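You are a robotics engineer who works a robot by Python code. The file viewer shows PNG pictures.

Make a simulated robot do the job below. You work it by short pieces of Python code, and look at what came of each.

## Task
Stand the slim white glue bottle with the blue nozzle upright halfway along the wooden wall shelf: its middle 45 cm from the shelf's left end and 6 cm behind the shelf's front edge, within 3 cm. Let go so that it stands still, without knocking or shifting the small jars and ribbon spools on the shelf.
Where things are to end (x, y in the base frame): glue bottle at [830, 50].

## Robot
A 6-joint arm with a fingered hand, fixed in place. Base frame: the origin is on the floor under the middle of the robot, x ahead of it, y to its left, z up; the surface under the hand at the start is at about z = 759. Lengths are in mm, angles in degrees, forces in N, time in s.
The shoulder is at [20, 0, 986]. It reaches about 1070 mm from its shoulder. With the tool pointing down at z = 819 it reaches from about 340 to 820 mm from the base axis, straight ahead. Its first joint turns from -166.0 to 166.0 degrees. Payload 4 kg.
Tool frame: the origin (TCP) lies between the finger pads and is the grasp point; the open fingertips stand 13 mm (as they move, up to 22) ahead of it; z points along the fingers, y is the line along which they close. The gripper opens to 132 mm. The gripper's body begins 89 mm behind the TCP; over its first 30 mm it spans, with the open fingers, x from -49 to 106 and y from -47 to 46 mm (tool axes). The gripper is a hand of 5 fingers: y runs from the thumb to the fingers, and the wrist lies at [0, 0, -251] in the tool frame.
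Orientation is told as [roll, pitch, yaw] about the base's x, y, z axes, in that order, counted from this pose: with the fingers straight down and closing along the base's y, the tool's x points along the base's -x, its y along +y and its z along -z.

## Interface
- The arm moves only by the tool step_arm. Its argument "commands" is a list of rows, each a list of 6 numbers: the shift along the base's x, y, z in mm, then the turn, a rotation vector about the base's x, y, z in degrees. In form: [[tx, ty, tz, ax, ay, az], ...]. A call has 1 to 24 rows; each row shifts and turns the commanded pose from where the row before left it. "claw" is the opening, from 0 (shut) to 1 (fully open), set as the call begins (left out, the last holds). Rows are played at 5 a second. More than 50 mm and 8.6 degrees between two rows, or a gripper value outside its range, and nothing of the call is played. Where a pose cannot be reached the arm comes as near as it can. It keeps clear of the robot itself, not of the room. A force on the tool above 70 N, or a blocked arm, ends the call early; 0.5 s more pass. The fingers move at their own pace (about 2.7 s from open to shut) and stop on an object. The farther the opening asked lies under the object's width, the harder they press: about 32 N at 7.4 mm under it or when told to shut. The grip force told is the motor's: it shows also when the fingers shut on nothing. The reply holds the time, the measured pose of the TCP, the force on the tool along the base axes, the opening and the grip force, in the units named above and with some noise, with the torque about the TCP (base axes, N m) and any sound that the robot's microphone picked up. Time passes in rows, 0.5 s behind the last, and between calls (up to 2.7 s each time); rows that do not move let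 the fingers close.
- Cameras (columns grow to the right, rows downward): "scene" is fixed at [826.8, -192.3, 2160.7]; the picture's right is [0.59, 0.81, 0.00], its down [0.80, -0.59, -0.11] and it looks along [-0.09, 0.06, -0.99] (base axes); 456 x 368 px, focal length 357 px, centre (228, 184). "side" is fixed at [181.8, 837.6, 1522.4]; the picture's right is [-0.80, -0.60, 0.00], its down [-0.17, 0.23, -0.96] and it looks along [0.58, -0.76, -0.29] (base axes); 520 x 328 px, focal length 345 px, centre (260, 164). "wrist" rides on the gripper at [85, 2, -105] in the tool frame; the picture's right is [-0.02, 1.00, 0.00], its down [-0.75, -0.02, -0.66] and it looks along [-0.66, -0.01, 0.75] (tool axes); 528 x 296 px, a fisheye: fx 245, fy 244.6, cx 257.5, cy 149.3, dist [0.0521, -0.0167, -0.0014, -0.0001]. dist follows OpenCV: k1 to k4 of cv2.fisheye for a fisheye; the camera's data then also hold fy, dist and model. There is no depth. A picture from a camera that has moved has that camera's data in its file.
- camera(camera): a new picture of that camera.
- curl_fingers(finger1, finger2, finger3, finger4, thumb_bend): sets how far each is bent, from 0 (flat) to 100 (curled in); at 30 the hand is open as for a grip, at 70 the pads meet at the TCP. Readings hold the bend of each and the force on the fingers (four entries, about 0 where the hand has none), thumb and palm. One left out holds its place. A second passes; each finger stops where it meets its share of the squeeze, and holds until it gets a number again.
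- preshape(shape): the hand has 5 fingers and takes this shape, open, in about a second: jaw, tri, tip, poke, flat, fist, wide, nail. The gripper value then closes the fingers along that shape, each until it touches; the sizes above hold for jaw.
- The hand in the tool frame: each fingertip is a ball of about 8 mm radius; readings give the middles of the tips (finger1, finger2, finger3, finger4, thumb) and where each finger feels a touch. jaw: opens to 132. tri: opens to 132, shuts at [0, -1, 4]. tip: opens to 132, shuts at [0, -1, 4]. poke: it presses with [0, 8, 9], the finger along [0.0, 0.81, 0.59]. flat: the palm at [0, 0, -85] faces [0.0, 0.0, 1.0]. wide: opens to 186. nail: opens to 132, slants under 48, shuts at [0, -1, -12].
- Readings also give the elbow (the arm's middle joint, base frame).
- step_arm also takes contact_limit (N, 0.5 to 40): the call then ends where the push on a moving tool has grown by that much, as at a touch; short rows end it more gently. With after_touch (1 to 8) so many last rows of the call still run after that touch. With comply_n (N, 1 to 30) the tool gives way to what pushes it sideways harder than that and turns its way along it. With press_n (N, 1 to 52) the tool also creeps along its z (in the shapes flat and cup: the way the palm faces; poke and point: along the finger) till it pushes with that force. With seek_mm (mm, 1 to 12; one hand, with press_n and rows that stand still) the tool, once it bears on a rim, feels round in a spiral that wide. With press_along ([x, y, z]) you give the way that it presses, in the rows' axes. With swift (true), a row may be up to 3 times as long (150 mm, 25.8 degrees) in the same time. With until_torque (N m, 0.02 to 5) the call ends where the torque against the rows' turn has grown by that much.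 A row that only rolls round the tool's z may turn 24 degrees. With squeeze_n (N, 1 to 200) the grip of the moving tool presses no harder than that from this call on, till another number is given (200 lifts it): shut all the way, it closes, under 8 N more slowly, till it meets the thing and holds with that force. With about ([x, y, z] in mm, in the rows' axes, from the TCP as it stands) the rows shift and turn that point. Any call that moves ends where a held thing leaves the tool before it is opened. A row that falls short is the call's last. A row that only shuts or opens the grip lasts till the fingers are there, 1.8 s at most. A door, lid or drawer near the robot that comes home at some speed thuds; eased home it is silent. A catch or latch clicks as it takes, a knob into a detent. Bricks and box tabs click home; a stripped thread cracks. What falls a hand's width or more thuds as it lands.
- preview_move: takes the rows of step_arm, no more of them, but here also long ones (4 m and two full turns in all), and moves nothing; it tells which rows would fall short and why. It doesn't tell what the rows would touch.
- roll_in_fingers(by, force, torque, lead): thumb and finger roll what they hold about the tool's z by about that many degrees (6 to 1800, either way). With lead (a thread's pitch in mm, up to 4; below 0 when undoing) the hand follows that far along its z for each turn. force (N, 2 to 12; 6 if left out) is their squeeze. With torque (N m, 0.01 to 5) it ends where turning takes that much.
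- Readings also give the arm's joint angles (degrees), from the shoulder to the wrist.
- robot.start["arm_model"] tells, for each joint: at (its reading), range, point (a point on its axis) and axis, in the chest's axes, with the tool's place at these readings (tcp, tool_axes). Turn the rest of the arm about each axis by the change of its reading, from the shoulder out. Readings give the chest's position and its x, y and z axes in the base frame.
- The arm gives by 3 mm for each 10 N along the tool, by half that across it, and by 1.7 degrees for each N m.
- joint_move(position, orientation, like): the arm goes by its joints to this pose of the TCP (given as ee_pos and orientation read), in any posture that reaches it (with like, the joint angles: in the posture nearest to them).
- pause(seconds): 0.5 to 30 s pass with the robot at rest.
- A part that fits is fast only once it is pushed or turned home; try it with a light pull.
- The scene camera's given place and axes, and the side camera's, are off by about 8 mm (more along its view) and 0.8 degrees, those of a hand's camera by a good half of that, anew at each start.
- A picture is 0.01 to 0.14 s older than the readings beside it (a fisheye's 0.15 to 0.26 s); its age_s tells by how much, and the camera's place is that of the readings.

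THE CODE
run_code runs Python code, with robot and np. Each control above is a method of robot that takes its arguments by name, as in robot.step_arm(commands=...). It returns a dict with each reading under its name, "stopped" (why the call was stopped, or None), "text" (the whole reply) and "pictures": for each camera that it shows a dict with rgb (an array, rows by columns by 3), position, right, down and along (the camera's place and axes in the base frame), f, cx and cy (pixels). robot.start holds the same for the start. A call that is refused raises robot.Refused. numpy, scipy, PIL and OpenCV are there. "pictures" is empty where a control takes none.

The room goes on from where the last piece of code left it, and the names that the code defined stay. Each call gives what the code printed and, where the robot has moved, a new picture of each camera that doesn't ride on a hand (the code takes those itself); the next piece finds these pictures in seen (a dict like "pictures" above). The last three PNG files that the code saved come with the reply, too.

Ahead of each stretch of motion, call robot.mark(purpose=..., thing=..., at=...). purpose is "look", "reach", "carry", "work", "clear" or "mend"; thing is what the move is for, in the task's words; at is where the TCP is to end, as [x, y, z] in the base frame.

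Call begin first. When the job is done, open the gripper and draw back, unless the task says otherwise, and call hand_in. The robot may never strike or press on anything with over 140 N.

Request:
begin()

```text
The code runs in /workdir/runs/start0.
t: 0.0
ee_pos: [461.7, 23.2, 1235.5]
orientation: [0.1, 0.0, 0.0]
force: [0.5, 0.5, 0.5]
moment: [0.01, 0.03, -0.01]
width: 132.1
gripper_force: 0.0
shape: jaw
bend: [30.0, 30.0, 30.0, 30.0, 30.0]
finger forces: [0.1, 0.0, 0.0, 0.0, 0.1, 0.0]
fingertips: [[34.7, 73.9, 5.5], [11.3, 74.6, 5.5], [-11.9, 74.2, 5.5], [-34.8, 74.0, 5.5], [0.4, -76.7, 3.1]]
joint angles: [-2.8, 5.8, 0.0, 82.1, -0.8, 92.1, -86.4]
elbow: [107.0, 4.1, 1435.1]
chest position: [-0.1, -0.1, 986.1]
chest axes: [[1.0, 0.0, 0.0], [0.0, 1.0, 0.0], [0.0, 0.0, 1.0]]
at 0 s; pictures: scene, side
```

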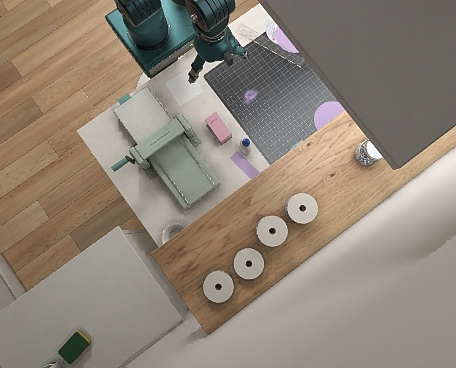

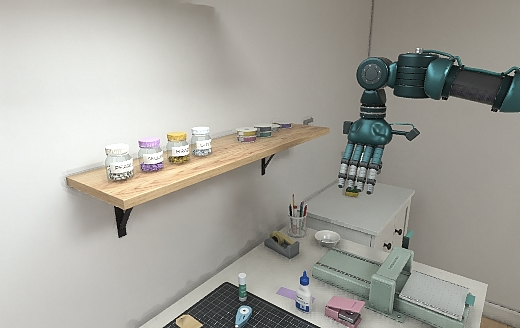

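```python
import numpy as np, cv2
from PIL import Image
s=robot.start
print(s.keys())
print(s['arm_model'])
for k,p in s['pictures'].items():
    print(k,{a:b for a,b in p.items() if a!='rgb'})
    im=Image.fromarray(p['rgb']); im.resize((im.width*3,im.height*3),Image.LANCZOS).save(k+'.png')
w=robot.camera(camera='wrist')
p=w['pictures']['wrist'];print({a:b for a,b in p.items() if a!='rgb'})
im=Image.fromarray(p['rgb']); im.resize((im.width*3,im.height*3),Image.LANCZOS).save('wrist.png')
```

```text
dict_keys(['stopped', 'text', 't', 'ee_pos', 'orientation', 'force', 'moment', 'width', 'gripper_force', 'shape', 'bend', 'finger forces', 'fingertips', 'joint angles', 'elbow', 'chest position', 'chest axes', 'pictures', 'arm_model'])
{'at': [-2.83, 5.8, 0.0, 82.13, -0.79, 92.07, -86.37], 'range': [[-164.0, 164.0], [-84.0, 118.0], [0.0, 0.0], [2.0, 147.0], [-84.0, 84.0], [-115.0, 115.0], [-172.0, 172.0]], 'point': [[20.0, 0.0, -176.1], [20.0, 0.0, 0.0], [33.8, 0.7, 135.7], [106.0, 4.3, 448.3], [377.2, 17.7, 498.5], [461.1, 23.0, 501.5], [461.1, 23.0, 431.5]], 'axis': [[0.0, 0.0, -1.0], [-0.0495, 0.9988, 0.0], [0.0, 0.0, 0.0], [-0.0495, 0.9988, 0.0], [0.0361, 0.0018, -0.9993], [-0.0631, 0.998, -0.0005], [0.0001, -0.0005, -1.0]], 'slides': [False, False, False, False, False, False, False], 'tcp': [461.1, 22.9, 250.2], 'tool_axes': [[-1.0, 0.0001, -0.0001], [0.0001, 1.0, -0.0005], [0.0001, -0.0005, -1.0]]}
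scene {'position': array([ 826.8, -192.3, 2160.7]), 'right': array([0.5911, 0.8066, 0.    ]), 'down': array([ 0.8021, -0.5878, -0.1059]), 'along': array([-0.0854,  0.0626, -0.9944]), 'f': 356.8, 'cx': 228.0, 'cy': 184.0, 'age_s': 0.067}
wrist {'position': array([ 375. ,   24.8, 1340.3]), 'right': array([1.940e-02, 9.998e-01, 1.000e-04]), 'down': array([ 0.7525, -0.0146,  0.6585]), 'along': array([ 0.6584, -0.0127, -0.7526]), 'f': 245.0, 'cx': 257.5, 'cy': 149.3, 'fy': 244.6, 'dist': array([ 0.0521, -0.0167, -0.0014, -0.0001]), 'model': 'fisheye', 'age_s': 0.195}
side {'position': array([ 181.8,  837.6, 1522.4]), 'right': array([-0.7972, -0.6038,  0.    ]), 'down': array([-0.1731,  0.2286, -0.958 ]), 'along': array([ 0.5784, -0.7637, -0.2867]), 'f': 344.7, 'cx': 260.0, 'cy': 164.0, 'age_s': 0.107}
{'position': array([ 375. ,   24.8, 1340.3]), 'right': array([1.940e-02, 9.998e-01, 1.000e-04]), 'down': array([ 0.7525, -0.0146,  0.6585]), 'along': array([ 0.6584, -0.0127, -0.7526]), 'f': 245.0, 'cx': 257.5, 'cy': 149.3, 'fy': 244.6, 'dist': array([ 0.0521, -0.0167, -0.0014, -0.0001]), 'model': 'fisheye', 'age_s': 0.195}
at 0 s; pictures: scene.png, side.png, wrist.png
```

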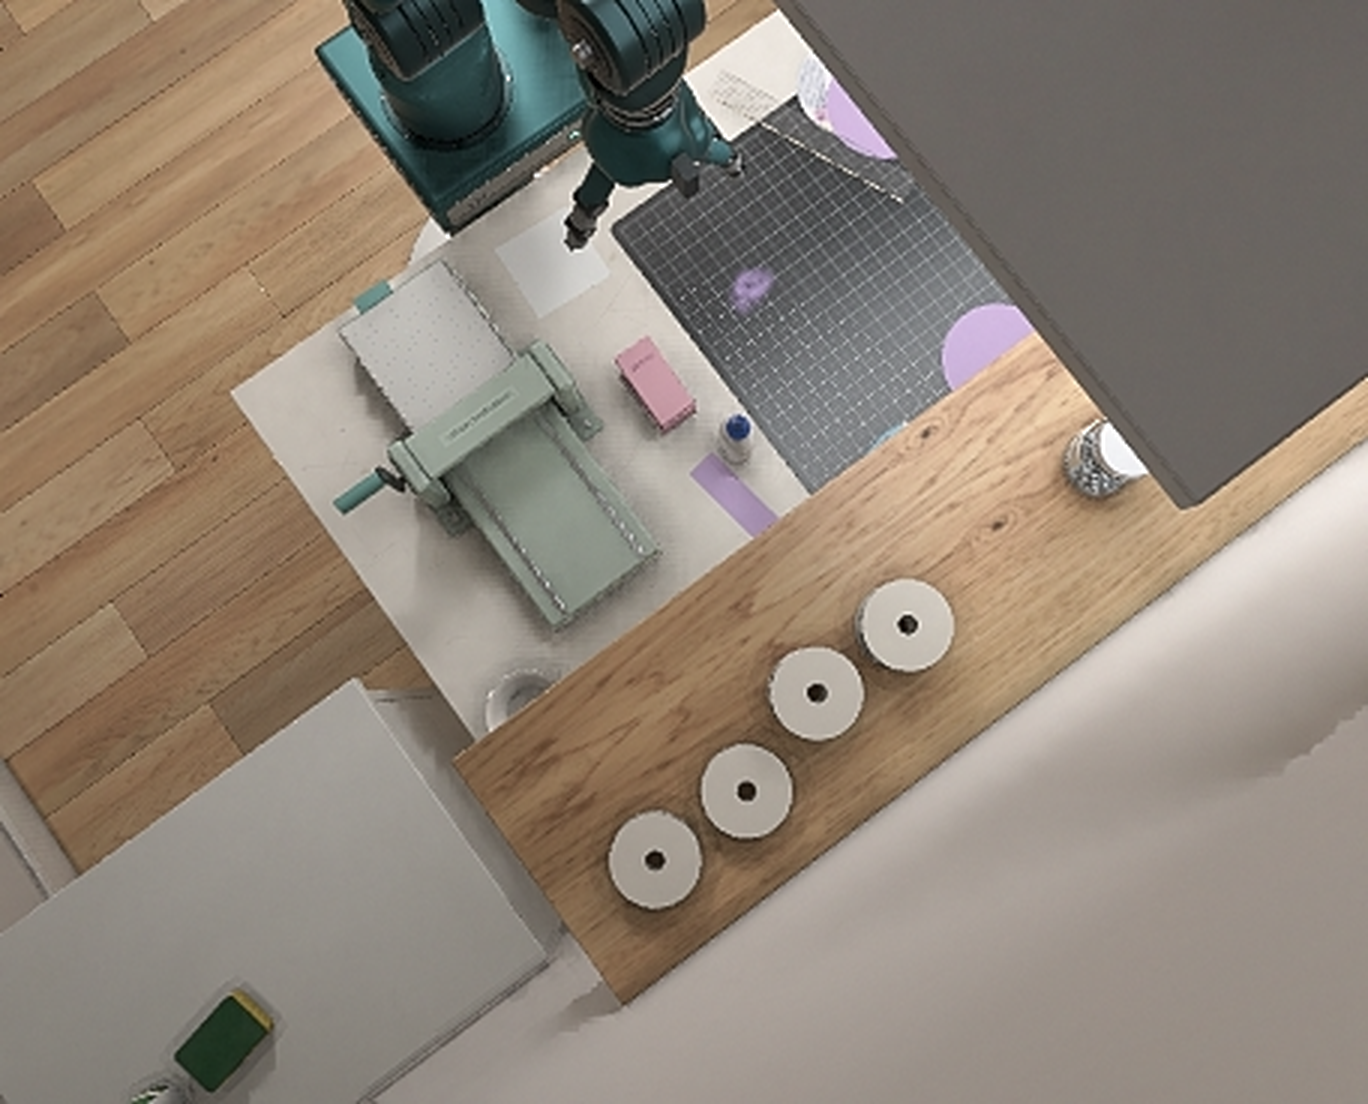

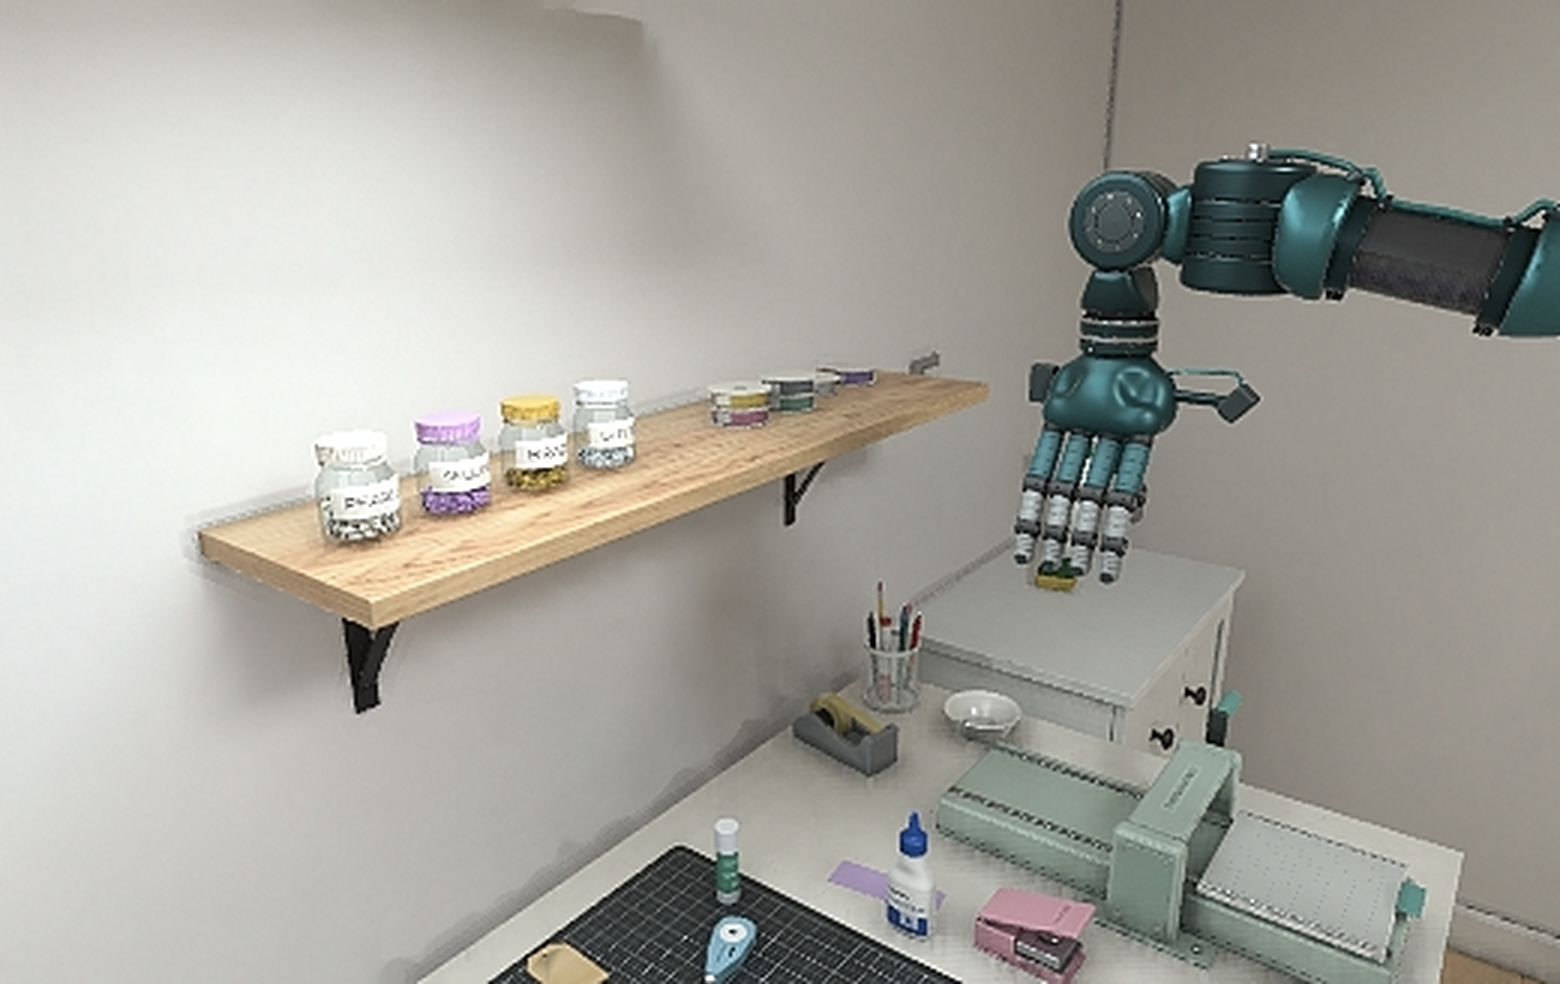

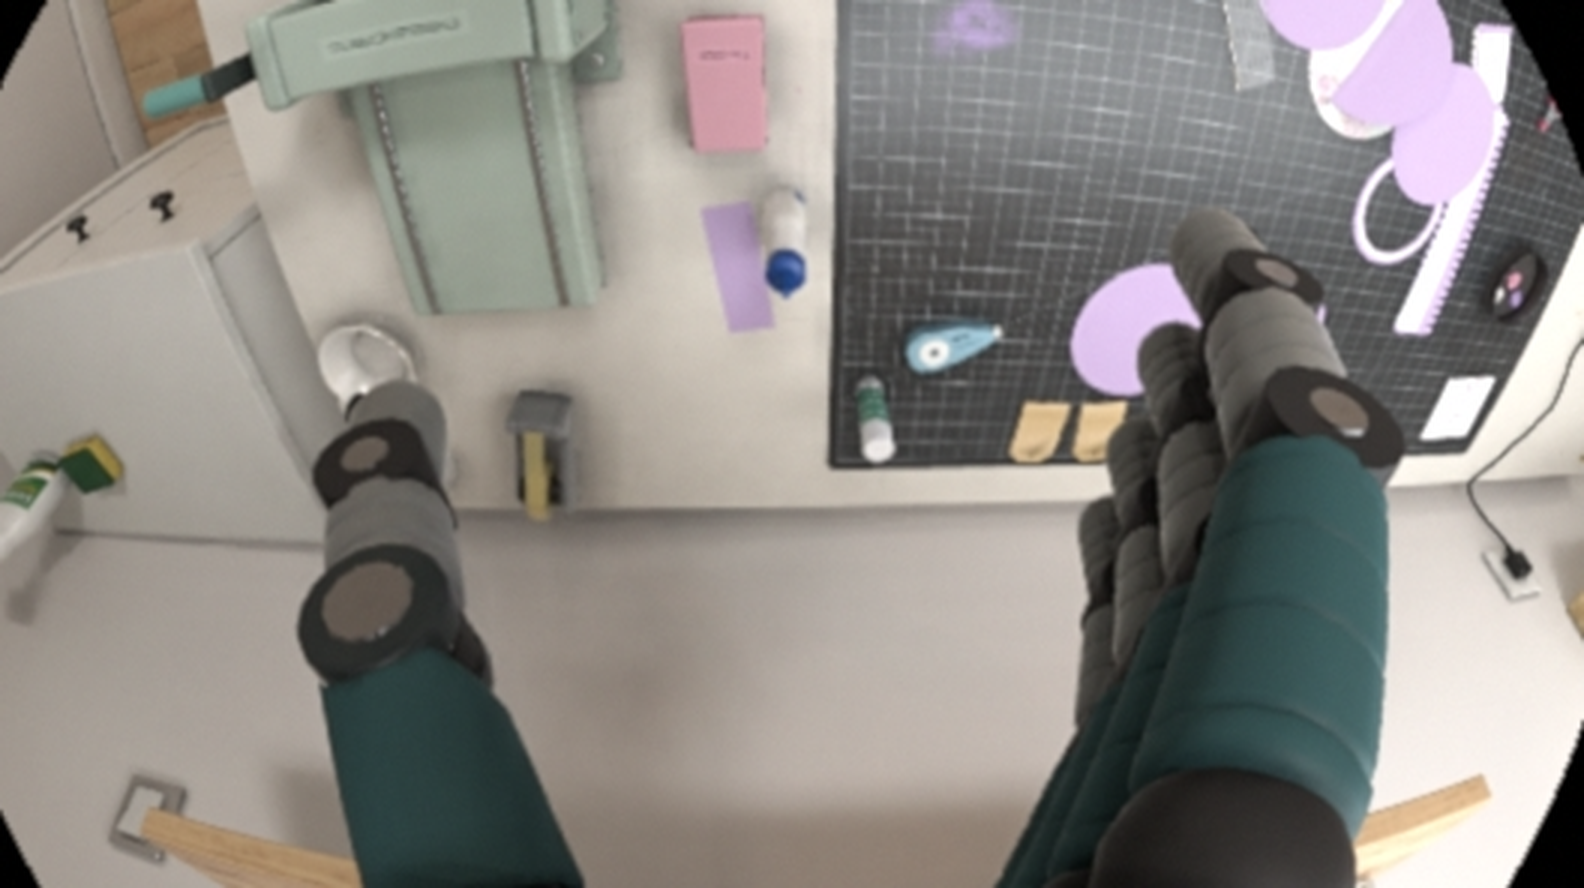

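```python
P0={'scene':s['pictures']['scene'],'side':s['pictures']['side'],'wrist':p}
def ray(c,u,v):
    if c.get('model')=='fisheye':
        K=np.array([[c['f'],0,c['cx']],[0,c['fy'],c['cy']],[0,0,1.]])
        x=(u-c['cx'])/c['f']; y=(v-c['cy'])/c['fy']; td=np.hypot(x,y); t=td; k=c['dist']
        for i in range(30):
            t=t-(t*(1+k[0]*t**2+k[1]*t**4+k[2]*t**6+k[3]*t**8)-td)/(1+3*k[0]*t**2+5*k[1]*t**4+7*k[2]*t**6+9*k[3]*t**8)
        d=np.array([x/td*np.sin(t),y/td*np.sin(t),np.cos(t)])
    else:
        d=np.array([(u-c['cx'])/c['f'],(v-c['cy'])/c['f'],1.])
    d=d[0]*np.array(c['right'])+d[1]*np.array(c['down'])+d[2]*np.array(c['along'])
    return np.array(c['position'],float),d/np.linalg.norm(d)
def proj(c,X):
    X=np.array(X,float)-c['position']; x,y,z=X@c['right'],X@c['down'],X@c['along']
    if c.get('model')=='fisheye':
        r=np.hypot(x,y); t=np.arctan2(r,z); k=c['dist']; td=t*(1+k[0]*t**2+k[1]*t**4+k[2]*t**6+k[3]*t**8)
        return np.array([c['cx']+c['f']*td*x/r,c['cy']+c['fy']*td*y/r])
    return np.array([c['cx']+c['f']*x/z,c['cy']+c['f']*y/z])
def tri(rs):
    A=np.zeros((3,3));b=np.zeros(3)
    for o,d in rs:
        M=np.eye(3)-np.outer(d,d);A+=M;b+=M@o
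    X=np.linalg.solve(A,b)
    return X.round(1),[round(float(np.linalg.norm(np.cross(X-o,d))),1) for o,d in rs]
def onz(c,u,v,z):
    o,d=ray(c,u,v);return (o+d*(z-o[2])/d[2]).round(1)
def R3(k,u,v): return ray(P0[k],u/3-0.5,v/3-0.5)
def Z3(k,u,v,z): return onz(P0[k],u/3-0.5,v/3-0.5,z)
print('tip',tri([R3('scene',739,424),R3('side',914,813),R3('wrist',786,295)]))
print('base',Z3('scene',735,448,759),Z3('side',911,928,759),Z3('wrist',783,208,759))
print('shelf front right',tri([R3('scene',455,762),R3('side',989,384),R3('wrist',147,815)]))
print('shelf front left',tri([R3('side',372,603),R3('wrist',1490,795)]))
print('shelf back right',tri([R3('scene',624,1004),R3('side',880,371)]))
print('jar4 top',tri([R3('scene',1130,447),R3('side',602,385)]))
print('spool1 top',tri([R3('scene',907,625),R3('side',741,387)]))
print('punch',tri([R3('scene',695,405),R3('side',977,912),R3('wrist',766,148)]))
def crop(c,box,name,sc=10):
    im=Image.fromarray(c['rgb']).crop(box); im.resize((im.width*sc,im.height*sc),Image.BICUBIC).save(name)
crop(P0['side'],(270,255,380,328),'a.png')
crop(P0['scene'],(195,100,285,190),'b.png')
crop(P0['wrist'],(215,30,305,120),'c.png')
```

```text
tip (array([626.1,  28.2, 904.7]), [5.5, 4.5, 7.0])
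base [631.5  32.5 759. ] [631.3  14.3 759. ] [615.1  27.7 759. ]
shelf front right (array([ 774.2, -395.7, 1257.6]), [3.5, 13.2, 12.8])
shelf front left (array([ 767.6,  502.8, 1261.1]), [1.6, 1.6])
shelf back right (array([ 986.7, -407.1, 1267. ]), [32.0, 32.0])
jar4 top (array([ 890.9,  183.2, 1344.6]), [3.5, 3.5])
spool1 top (array([ 901.1,  -32.5, 1308.3]), [3.4, 3.4])
punch (array([555.6,  14.8, 809.7]), [7.3, 5.2, 9.5])
at 0 s; pictures: a.png, b.png, c.png
```

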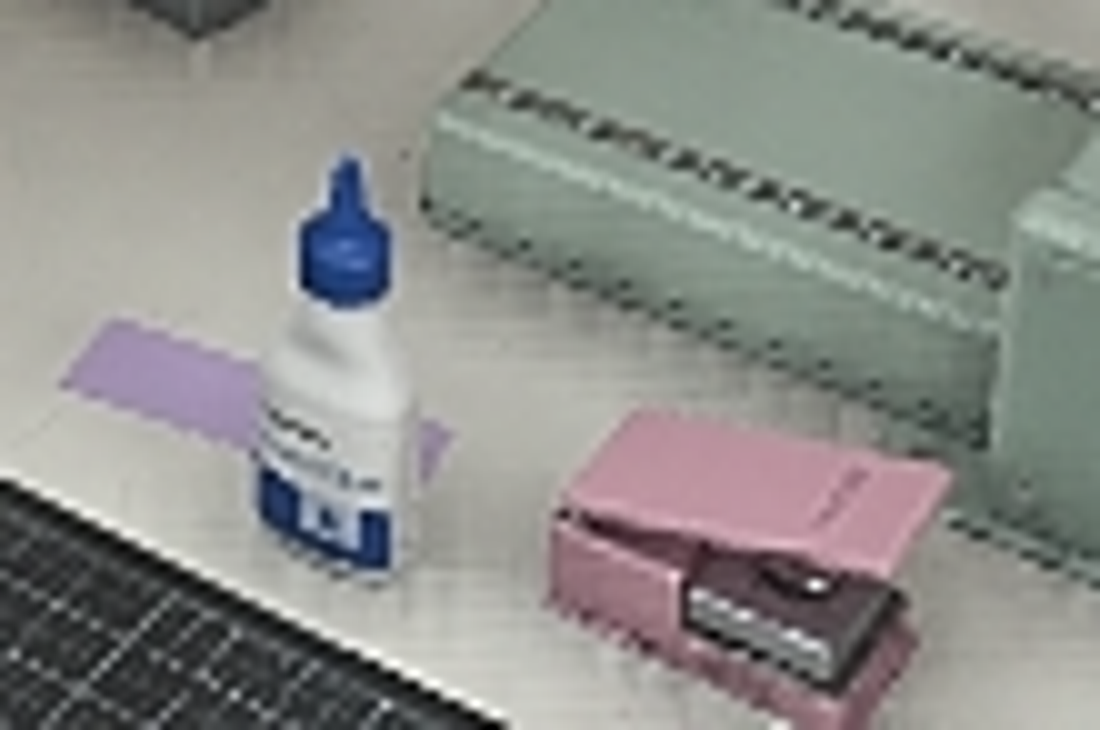

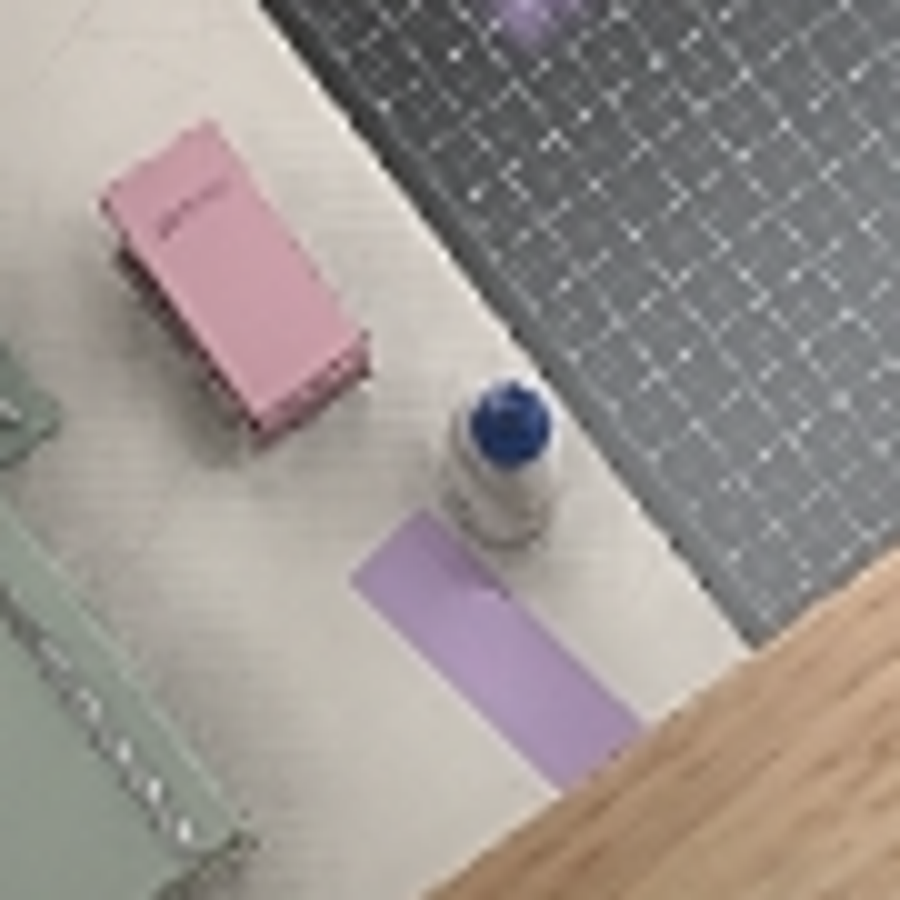

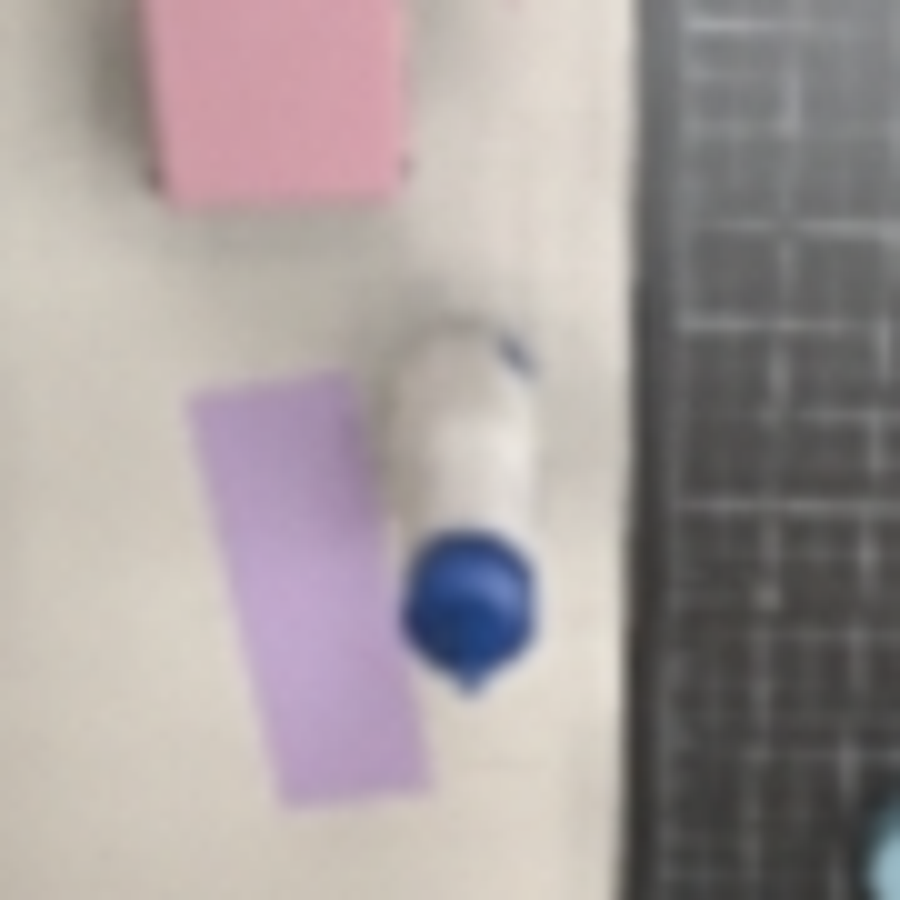

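```python
def avg(cam,n=8):
    ims=[]
    for i in range(n):
        c=robot.camera(camera=cam)['pictures'][cam]; ims.append(c['rgb'].astype(float))
    c=dict(c); c['rgb']=np.clip(np.mean(ims,0),0,255).astype(np.uint8); return c
A0={k:avg(k) for k in ['scene','side','wrist']}
from PIL import ImageDraw
def gcrop(c,box,name,sc=8,step=10,pts=None,gain=None):
    a=c['rgb']
    if gain is not None: a=np.clip((a.astype(float)-gain[0])*255/(gain[1]-gain[0]),0,255).astype(np.uint8)
    im=Image.fromarray(a).crop(box); im=im.resize((im.width*sc,im.height*sc),Image.BICUBIC)
    d=ImageDraw.Draw(im)
    for u in range((box[0]//step+1)*step,box[2],step):
        x=(u-box[0]+.5)*sc; d.line([x,0,x,8],fill=(255,0,0)); d.text((x+2,8),str(u),fill=(255,0,0))
    for v in range((box[1]//step+1)*step,box[3],step):
        y=(v-box[1]+.5)*sc; d.line([0,y,8,y],fill=(255,0,0)); d.text((10,y-5),str(v),fill=(255,0,0))
    if pts is not None:
        for X in pts:
            u,v=proj(c,X); x=(u-box[0]+.5)*sc;y=(v-box[1]+.5)*sc; d.ellipse([x-2,y-2,x+2,y+2],fill=(255,0,0))
    im.save(name)
from scipy.spatial.transform import Rotation as Rot
R0=np.diag([-1.,1,-1])
def Rtool(ori): return Rot.from_euler('xyz',ori,degrees=True).as_matrix()@R0
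tips=[np.array(s['ee_pos'])+Rtool(s['orientation'])@np.array(t) for t in s['fingertips']]
gcrop(A0['side'],(325,80,435,210),'a.png',pts=tips)
gcrop(A0['scene'],(165,0,275,100),'b.png',pts=tips)
gcrop(A0['side'],(260,235,440,328),'c.png')
print('block',tri([R3('scene',686,175),R3('side',1043,380)]))
for n,u,v,z in [('tray corner',660,550,800),('tray corner2',557,628,800),('foot',600,428,765),('arch',545,342,880),('arch',575,385,880),('punch rear',648,337,820),('punch rear',615,358,820),('punch front',692,403,800),('punch front',662,424,800),('cab',1195,508,1800)]:
    print(n,Z3('scene',u,v,z))
```

```text
block (array([ 520.7,   32.2, 1367. ]), [0.3, 0.3])
tray corner [ 687.  -130.3  800. ]
tray corner2 [ 690.2 -294.4  800. ]
foot [504.6 -96.9 765. ]
arch [403.9 -96.4 880. ]
arch [469.6 -98.2 880. ]
punch rear [457.   18.8 820. ]
punch rear [454.4 -31.7 820. ]
punch front [556.5  16.3 800. ]
punch front [555.9 -31.5 800. ]
cab [ 885.8  -20.5 1800. ]
at 0 s; pictures: a.png, b.png, c.png
```

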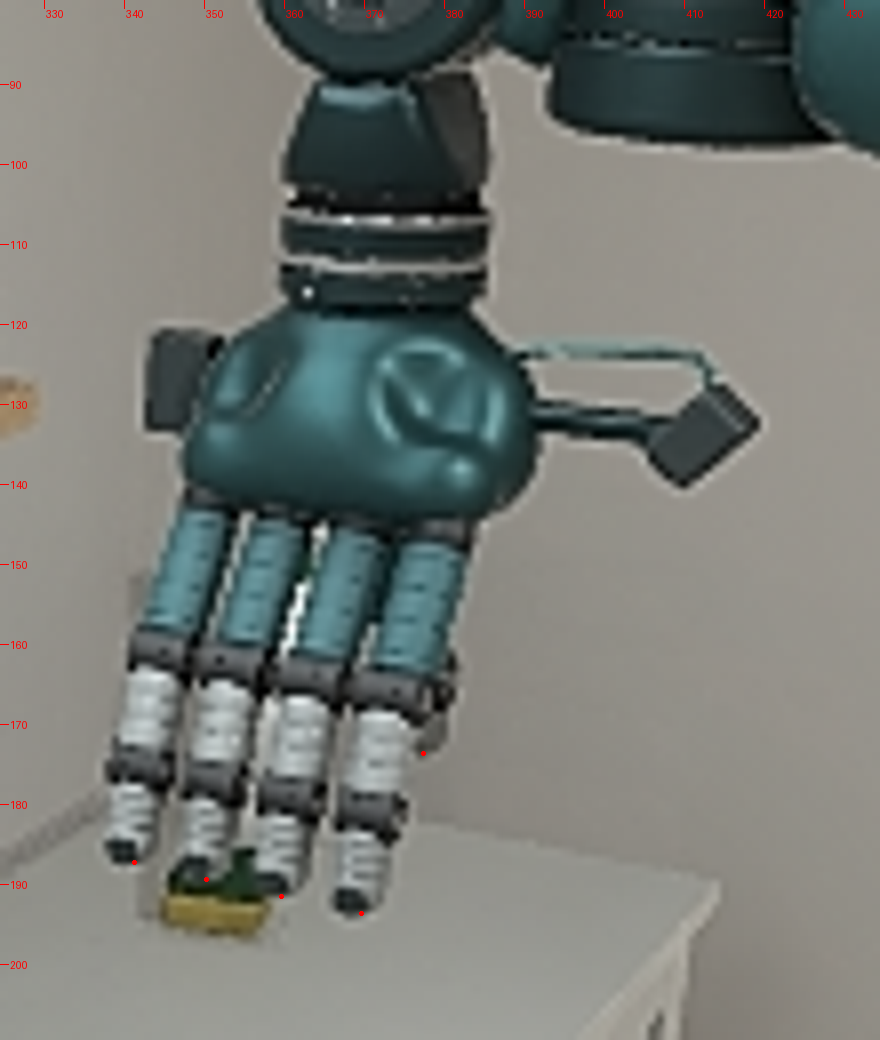

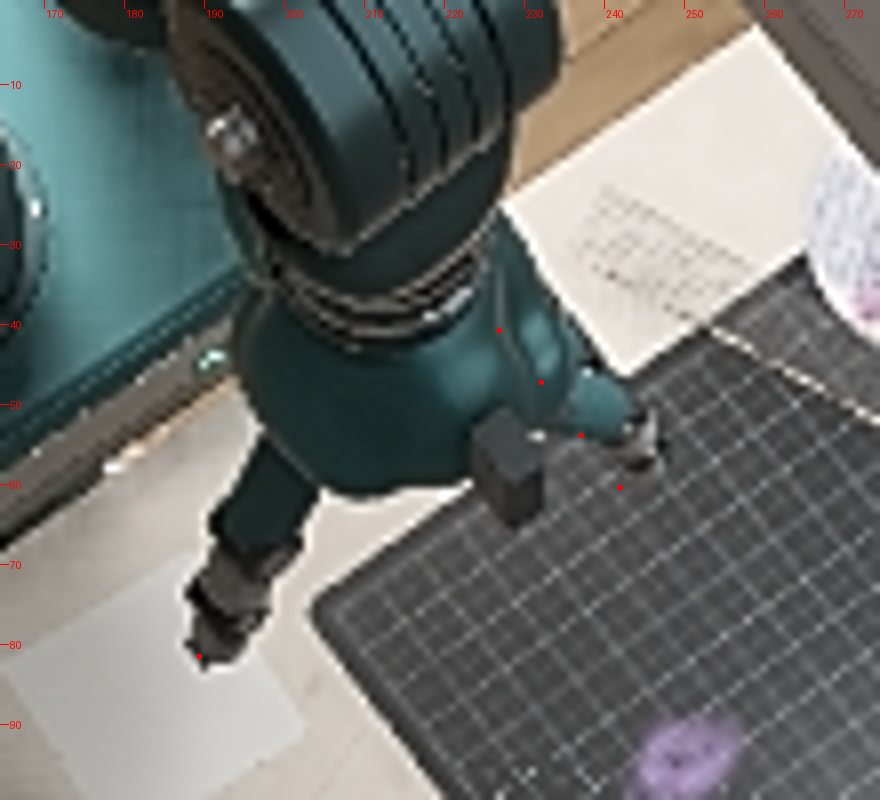

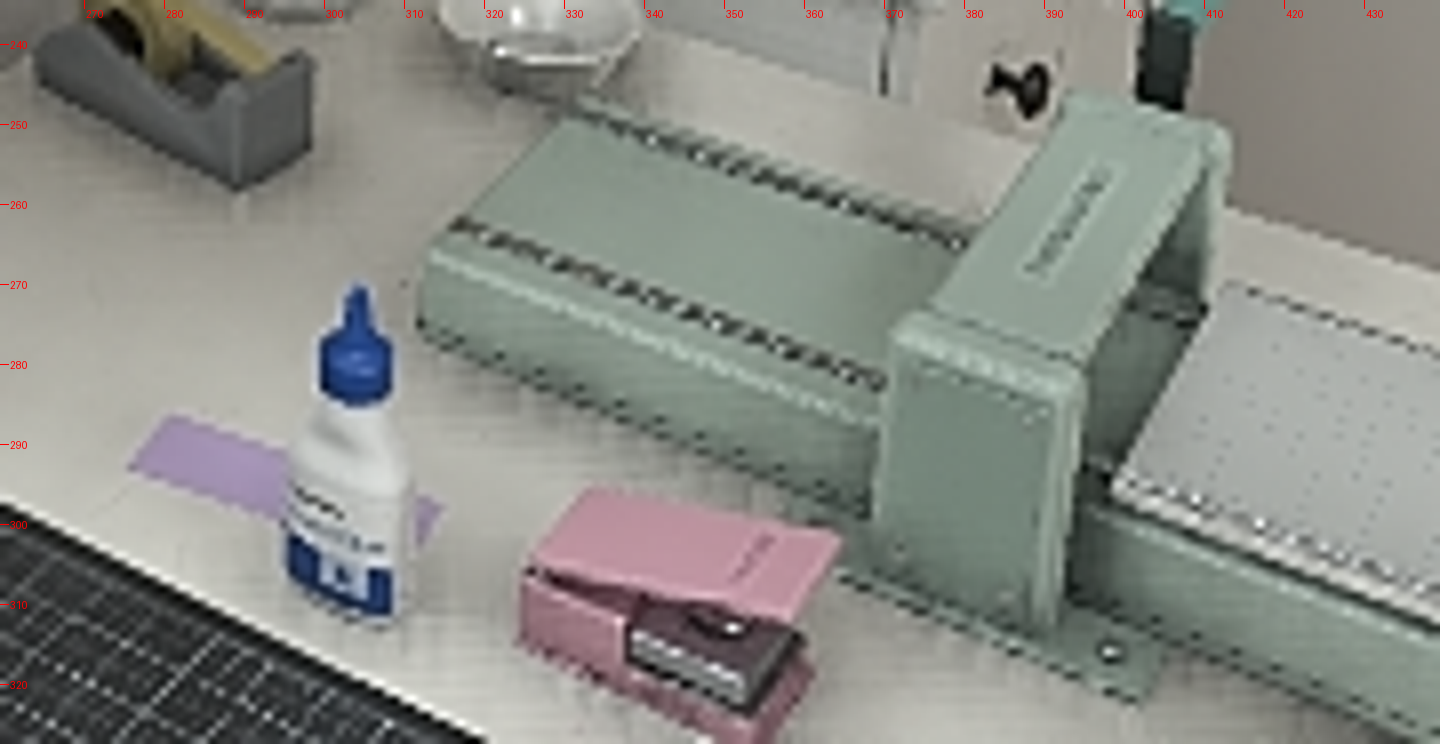

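```python
gcrop(A0['scene'],(150,100,280,220),'a.png')
gcrop(A0['wrist'],(120,0,300,170),'b.png',sc=7)
gcrop(A0['side'],(55,100,340,215),'c.png',sc=5)
```

```text
at 0 s; pictures: a.png, b.png, c.png
```

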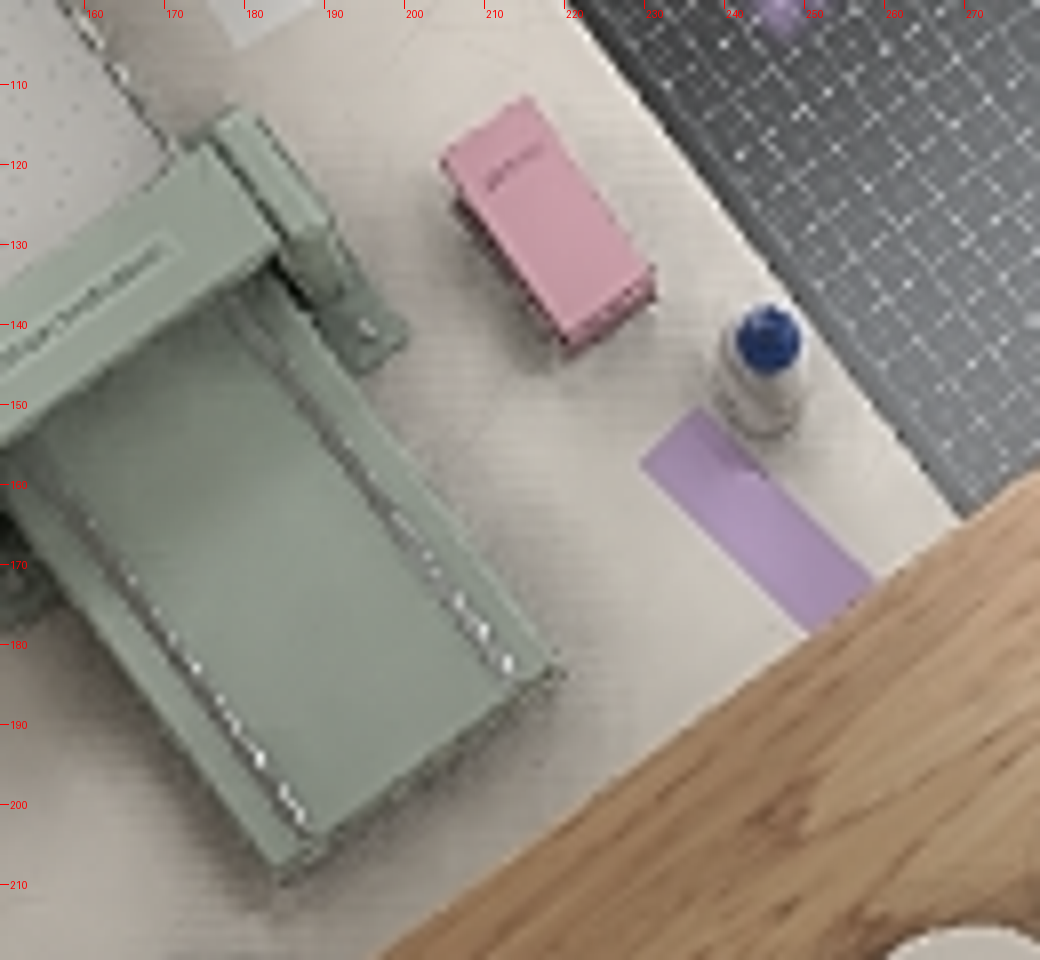

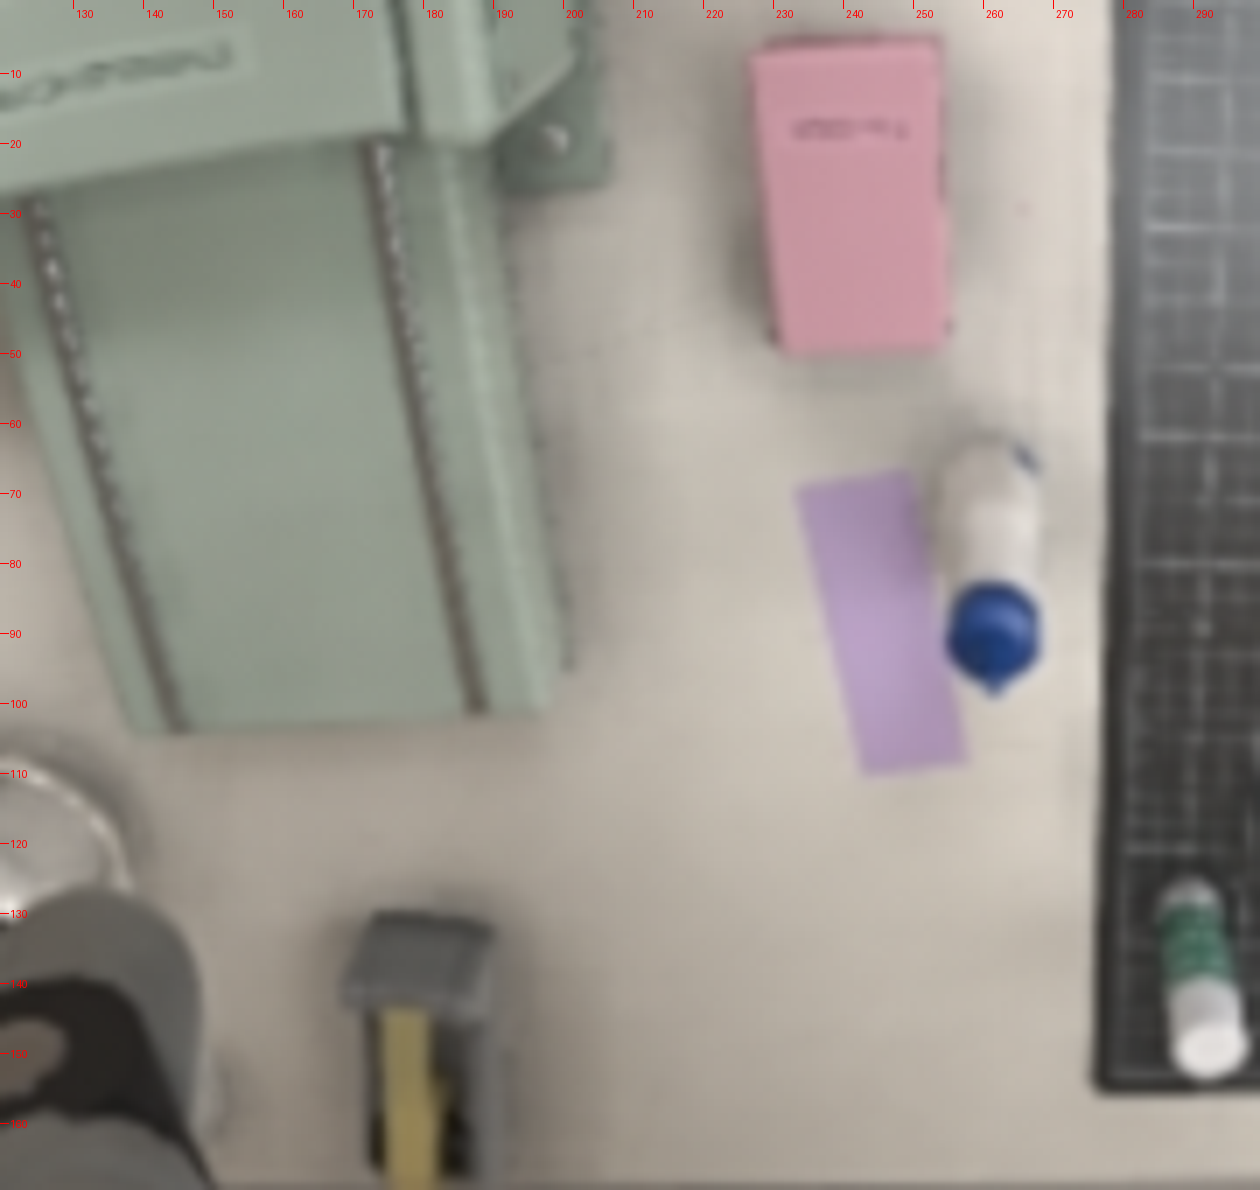

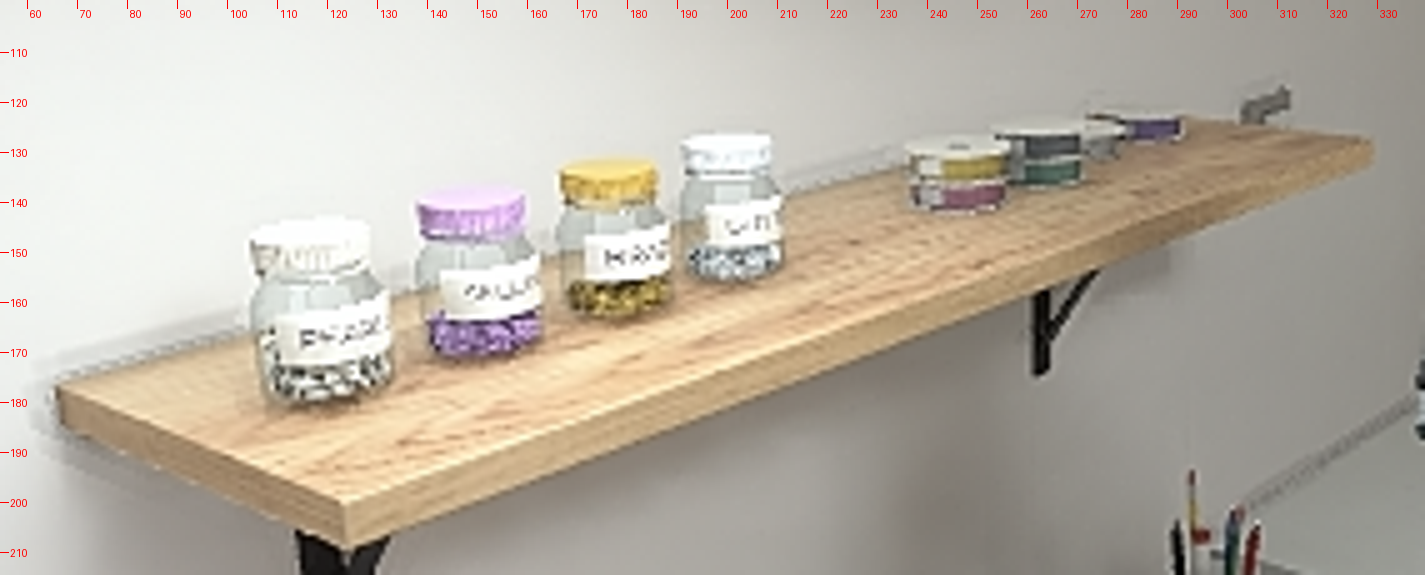

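```python
from scipy.optimize import least_squares
sc_=lambda x,y:('scene',150+x/8,100+y/8)
wr_=lambda x,y:('wrist',120+x/7,y/7)
sd_=lambda x,y:('side',260+x/8,235+y/8)
sh_=lambda x,y:('side',55+x/5,100+y/5)
h_=lambda x,y:('side',325+x/8,80+y/8)
hs_=lambda x,y:('scene',165+x/8,y/8)
f3=lambda k,x,y:(k,x/3,y/3)
obs={
'paperA':([sc_(639,463),wr_(793,487),sd_(422,488)],None),
'paperB':([sc_(699,405),wr_(908,468)],759.3),
'paperA':([sc_(639,463),wr_(793,487),sd_(446,508)],759.3),
'paperC':([wr_(862,777),sd_(172,414)],759.3),
'paperD':([wr_(968,764),sd_(126,468)],759.3),
'punchRL':([sc_(527,95),wr_(942,42),sd_(795,620)],None),
'punchRR':([sc_(441,160),wr_(750,52),sd_(843,536)],None),
'punchFL':([sc_(648,270),wr_(944,349),sd_(530,557)],None),
'punchFR':([sc_(565,330),wr_(783,354),sd_(592,487)],None),
'tip':([sc_(773,314),wr_(994,690),sd_(359,288)],None),
'cap':([sc_(769,341),wr_(994,632),sd_(356,364)],None),
'bolt':([sc_(367,328),wr_(553,140)],None),
'matC':([wr_(1094,1092),f3('side',680,845)],761),
'shFR':([f3('scene',454,762),sh_(1373,140),f3('wrist',147,812)],None),
'shFL':([sh_(345,503),f3('wrist',1490,797)],None),
'spool':([f3('scene',907,625),sh_(958,147)],None),
'stick':([wr_(1210,1048),f3('side',727,825)],None),
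'archA':([sc_(238,104),sd_(1085,375)],None),
'sponge':([f3('scene',224,1040),f3('side',1058,569),f3('wrist',90,467)],None),
'tableC':([f3('scene',231,393),f3('side',1464,853)],759),
}
del obs['shFR'][0][2]
known=[(tips[0],h_(356,897)),(tips[1],h_(272,878)),(tips[2],h_(198,862)),(tips[3],h_(125,845))]
def adj(c,x):
    c=dict(c);R=Rot.from_rotvec(np.radians(x[3:6])).as_matrix()
    c['position']=c['position']+x[:3]
    for a in ('right','down','along'): c[a]=R@c[a]
    return c
names=list(obs);cams=['scene','side','wrist']
X0=[tri([ray(A0[k],u,v) for k,u,v in obs[n][0]])[0] for n in names]
def res(x):
    C={k:adj(A0[k],x[6*i:6*i+6]) for i,k in enumerate(cams)};r=[]
    for i,k in enumerate(cams):
        sg=(6,.5) if k!='wrist' else (3,.3)
        r+=list(x[6*i:6*i+3]/sg[0])+list(x[6*i+3:6*i+6]/sg[1])
    for j,n in enumerate(names):
        X=x[18+3*j:21+3*j]
        for k,u,v in obs[n][0]: r+=list((proj(C[k],X)-[u,v])/.6)
        if obs[n][1]: r.append((X[2]-obs[n][1])/1.)
    for X,(k,u,v) in known: r+=list((proj(C[k],X)-[u,v])/.8)
    return np.array(r)
sol=least_squares(res,np.r_[np.zeros(18),np.ravel(X0)],loss='soft_l1')
x=sol.x;print(x[:18].reshape(3,6).round(2))
C={k:adj(A0[k],x[6*i:6*i+6]) for i,k in enumerate(cams)}
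for j,n in enumerate(names):
    X=x[18+3*j:21+3*j];print(n,X.round(1),[(proj(C[k],X)-[u,v]).round(1).tolist() for k,u,v in obs[n][0]])
```

```text
[[-1.97 -4.63 -0.81 -0.11  0.26  0.18]
 [-1.46 -0.35  2.4   0.38  0.18  0.01]
 [ 0.57  0.33  0.27 -0.46 -0.1  -0.04]]
paperA [617.2 -45.  759.2] [[-0.2, 0.0], [0.2, -0.0], [-0.0, -0.2]]
paperB [611.2  -3.5 759.3] [[-0.2, -0.0], [0.1, 0.1]]
paperC [742.4 -27.  759.3] [[0.0, -0.1], [-0.1, -0.1]]
paperD [737.3  15.4 759.3] [[-0.0, 0.0], [0.0, 0.0]]
punchRL [449.7  13.  826.9] [[0.3, -0.7], [-0.4, -0.0], [-0.2, 0.1]]
punchRR [451.3 -40.9 826.8] [[-0.1, -0.4], [-0.1, 0.4], [0.2, 0.2]]
punchFL [551.8  11.5 803.2] [[0.5, 0.2], [-0.0, -0.1], [0.3, -0.1]]
punchFR [551.4 -39.8 803.5] [[0.1, 0.3], [0.1, -0.2], [0.1, -0.2]]
tip [622.4  26.6 902.3] [[0.0, 1.0], [0.4, -0.2], [0.2, -0.3]]
cap [622.8  26.1 866.5] [[0.0, 0.0], [0.0, 0.1], [0.2, 0.1]]
bolt [ 483.8 -115.   767.4] [[-0.2, 0.0], [0.1, 0.0]]
matC [913.4  70.  761.1] [[-0.1, -0.1], [-0.2, 0.0]]
shFR [ 772.6 -399.2 1260.6] [[0.0, 0.0], [0.0, -0.0]]
shFL [ 767.7  502.  1259.6] [[-0.0, -0.0], [-0.0, -0.0]]
spool [ 899.3  -35.1 1298.5] [[-0.3, -0.1], [-0.4, -0.1]]
stick [806.3 106.8 853.8] [[0.0, 0.2], [0.1, 0.2]]
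archA [ 391.1 -109.   884.6] [[-0.3, -0.2], [-0.3, 0.1]]
sponge [ 855.3 -909.2  819.7] [[0.2, 0.0], [-0.0, 0.2], [-0.5, 0.0]]
tableC [ 167.  -476.9  759.1] [[-0.0, 0.1], [-0.0, 0.1]]
at 0 s; pictures: none, as the robot has not moved
```

```python
def ell(cx,cy,z,a,b,yaw,n=24):
    t=np.linspace(0,2*np.pi,n,endpoint=False);c_,s_=np.cos(np.radians(yaw)),np.sin(np.radians(yaw))
    return [np.array([cx+a*np.cos(q)*c_-b*np.sin(q)*s_,cy+a*np.cos(q)*s_+b*np.sin(q)*c_,z]) for q in t]
def zc(c,box,sc,gain,pts=()):
    a=np.clip((c['rgb'].astype(float)-gain[0])*255/(gain[1]-gain[0]),0,255).astype(np.uint8)
    im=Image.fromarray(a).crop(box); im=im.resize((im.width*sc,im.height*sc),Image.BICUBIC);d=ImageDraw.Draw(im)
    for X in pts:
        u,v=proj(c,X);x=(u-box[0])*sc;y=(v-box[1])*sc;d.ellipse([x-1.5,y-1.5,x+1.5,y+1.5],fill=(255,0,0))
    return im
def sheet(pts,name):
    ims=[zc(C['scene'],(230,130,262,162),16,(110,230),pts),zc(C['wrist'],(245,55,277,103),16,(110,240),pts),zc(C['side'],(288,266,320,318),16,(110,240),pts)]
    W=Image.new('RGB',(1536,832))
    for i,m in enumerate(ims): W.paste(m,(512*i,0))
    W.save(name)
sheet([], 'a.png')
sheet(ell(622.6,26.3,761,26,17,0)+ell(622.6,26.3,827,26,17,0),'b.png')
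def Rgrasp(tilt,yaw):
    t,y=np.radians([tilt,yaw])
    z=np.array([np.cos(t)*np.cos(y),np.cos(t)*np.sin(y),-np.sin(t)])
    x=np.array([np.sin(t)*np.cos(y),np.sin(t)*np.sin(y),np.cos(t)])
    return np.c_[x,np.cross(z,x),z]
print(Rgrasp(35,0))
am=s['arm_model']
def fk(q):
    R=np.eye(3);t=np.zeros(3);pts=[]
    for i in range(7):
        ax=np.array(am['axis'][i]);pt=np.array(am['point'][i]);pts.append(R@pt+t+[0,0,986])
        if np.linalg.norm(ax)<.5: continue
        Ri=Rot.from_rotvec(ax/np.linalg.norm(ax)*np.radians(q[i]-am['at'][i])).as_matrix()
        t=t+R@(pt-Ri@pt);R=R@Ri
    return R@np.array(am['tcp'])+t+[0,0,986],R@np.array(am['tool_axes']).T,pts
rg=np.array(am['range']);act=[0,1,3,4,5,6]
def ik(P,R,q0):
    def f(v):
        q=np.zeros(7);q[act]=v;p_,R_,_=fk(q)
        return np.r_[p_-P,5*np.degrees(Rot.from_matrix(R_@R.T).as_rotvec())]
    r=least_squares(f,np.clip(np.array(q0)[act],rg[act,0]+.1,rg[act,1]-.1),bounds=(rg[act,0],rg[act,1]))
    q=np.zeros(7);q[act]=r.x;return q.round(1),round(float(np.linalg.norm(r.fun)),1)
for tilt in (25,30,35,40,45):
  for yaw in (0,-15):
    print(tilt,yaw,[ik(np.array(P),Rgrasp(tilt,yaw),[0,20,0,90,0,30,93]) for P in ([623,26,815],[830,50,1340])])
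```

```text
[[ 0.57357644  0.          0.81915204]
 [ 0.         -1.          0.        ]
 [ 0.81915204  0.         -0.57357644]]
25 0 [(array([ -8.1,  45.5,   0. , 137.4,  18.6, -66.6, 110.6]), 0.0), (array([-5.8, 25.4,  0. , 60.3,  6. , 29.2, 89.5]), 0.0)]
25 -15 [(array([-23. ,  50.9,   0. , 135. ,  58.1, -48.9, 158.8]), 0.0), (array([-14.7,  30. ,   0. ,  52.2,  31.8,  31.7,  85.5]), 0.0)]
30 0 [(array([ -6. ,  42.3,   0. , 136.1,   9.7, -57.9, 101.3]), 0.0), (array([-5.7, 27.9,  0. , 52.9,  6.4, 39.1, 88.8]), 0.0)]
30 -15 [(array([-20.3,  45.9,   0. , 133.8,  44.8, -44.7, 144.5]), 0.0), (array([-14.6,  33.7,   0. ,  41.9,  35.3,  42.2,  80.5]), 0.0)]
35 0 [(array([ -5.1,  39.7,   0. , 134.5,   6.3, -48.9,  97.7]), 0.0), (array([-5.7, 31.5,  0. , 43.4,  7.3, 50. , 87.7]), 0.0)]
35 -15 [(array([-17.8,  42.2,   0. , 132.2,  34.8, -39. , 133.9]), 0.0), (array([-15. ,  41.5,   0. ,  22.8,  45.5,  55.2,  68.2]), 4.2)]
40 0 [(array([ -4.5,  37.7,   0. , 132.4,   4.5, -39.9,  95.8]), 0.0), (array([-6. , 37.7,  0. , 28.6, 10.4, 63.5, 84.6]), 0.0)]
40 -15 [(array([-15.5,  39.4,   0. , 130.2,  27.4, -32.3, 126.2]), 0.0), (array([-13.9,  40.8,   0. ,  23.6,  43.5,  59. ,  69.3]), 19.3)]
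45 0 [(array([ -4.2,  36.1,   0. , 129.9,   3.4, -30.9,  94.7]), 0.0), (array([-6. , 43.4,  0. , 15.2, 13.5, 74.7, 81.1]), 11.2)]
45 -15 [(array([-13.6,  37.5,   0. , 127.9,  21.9, -25. , 120.7]), 0.0), (array([-12.6,  40.2,   0. ,  24.2,  40.8,  62.8,  71.2]), 34.4)]
at 0 s; pictures: a.png, b.png
```

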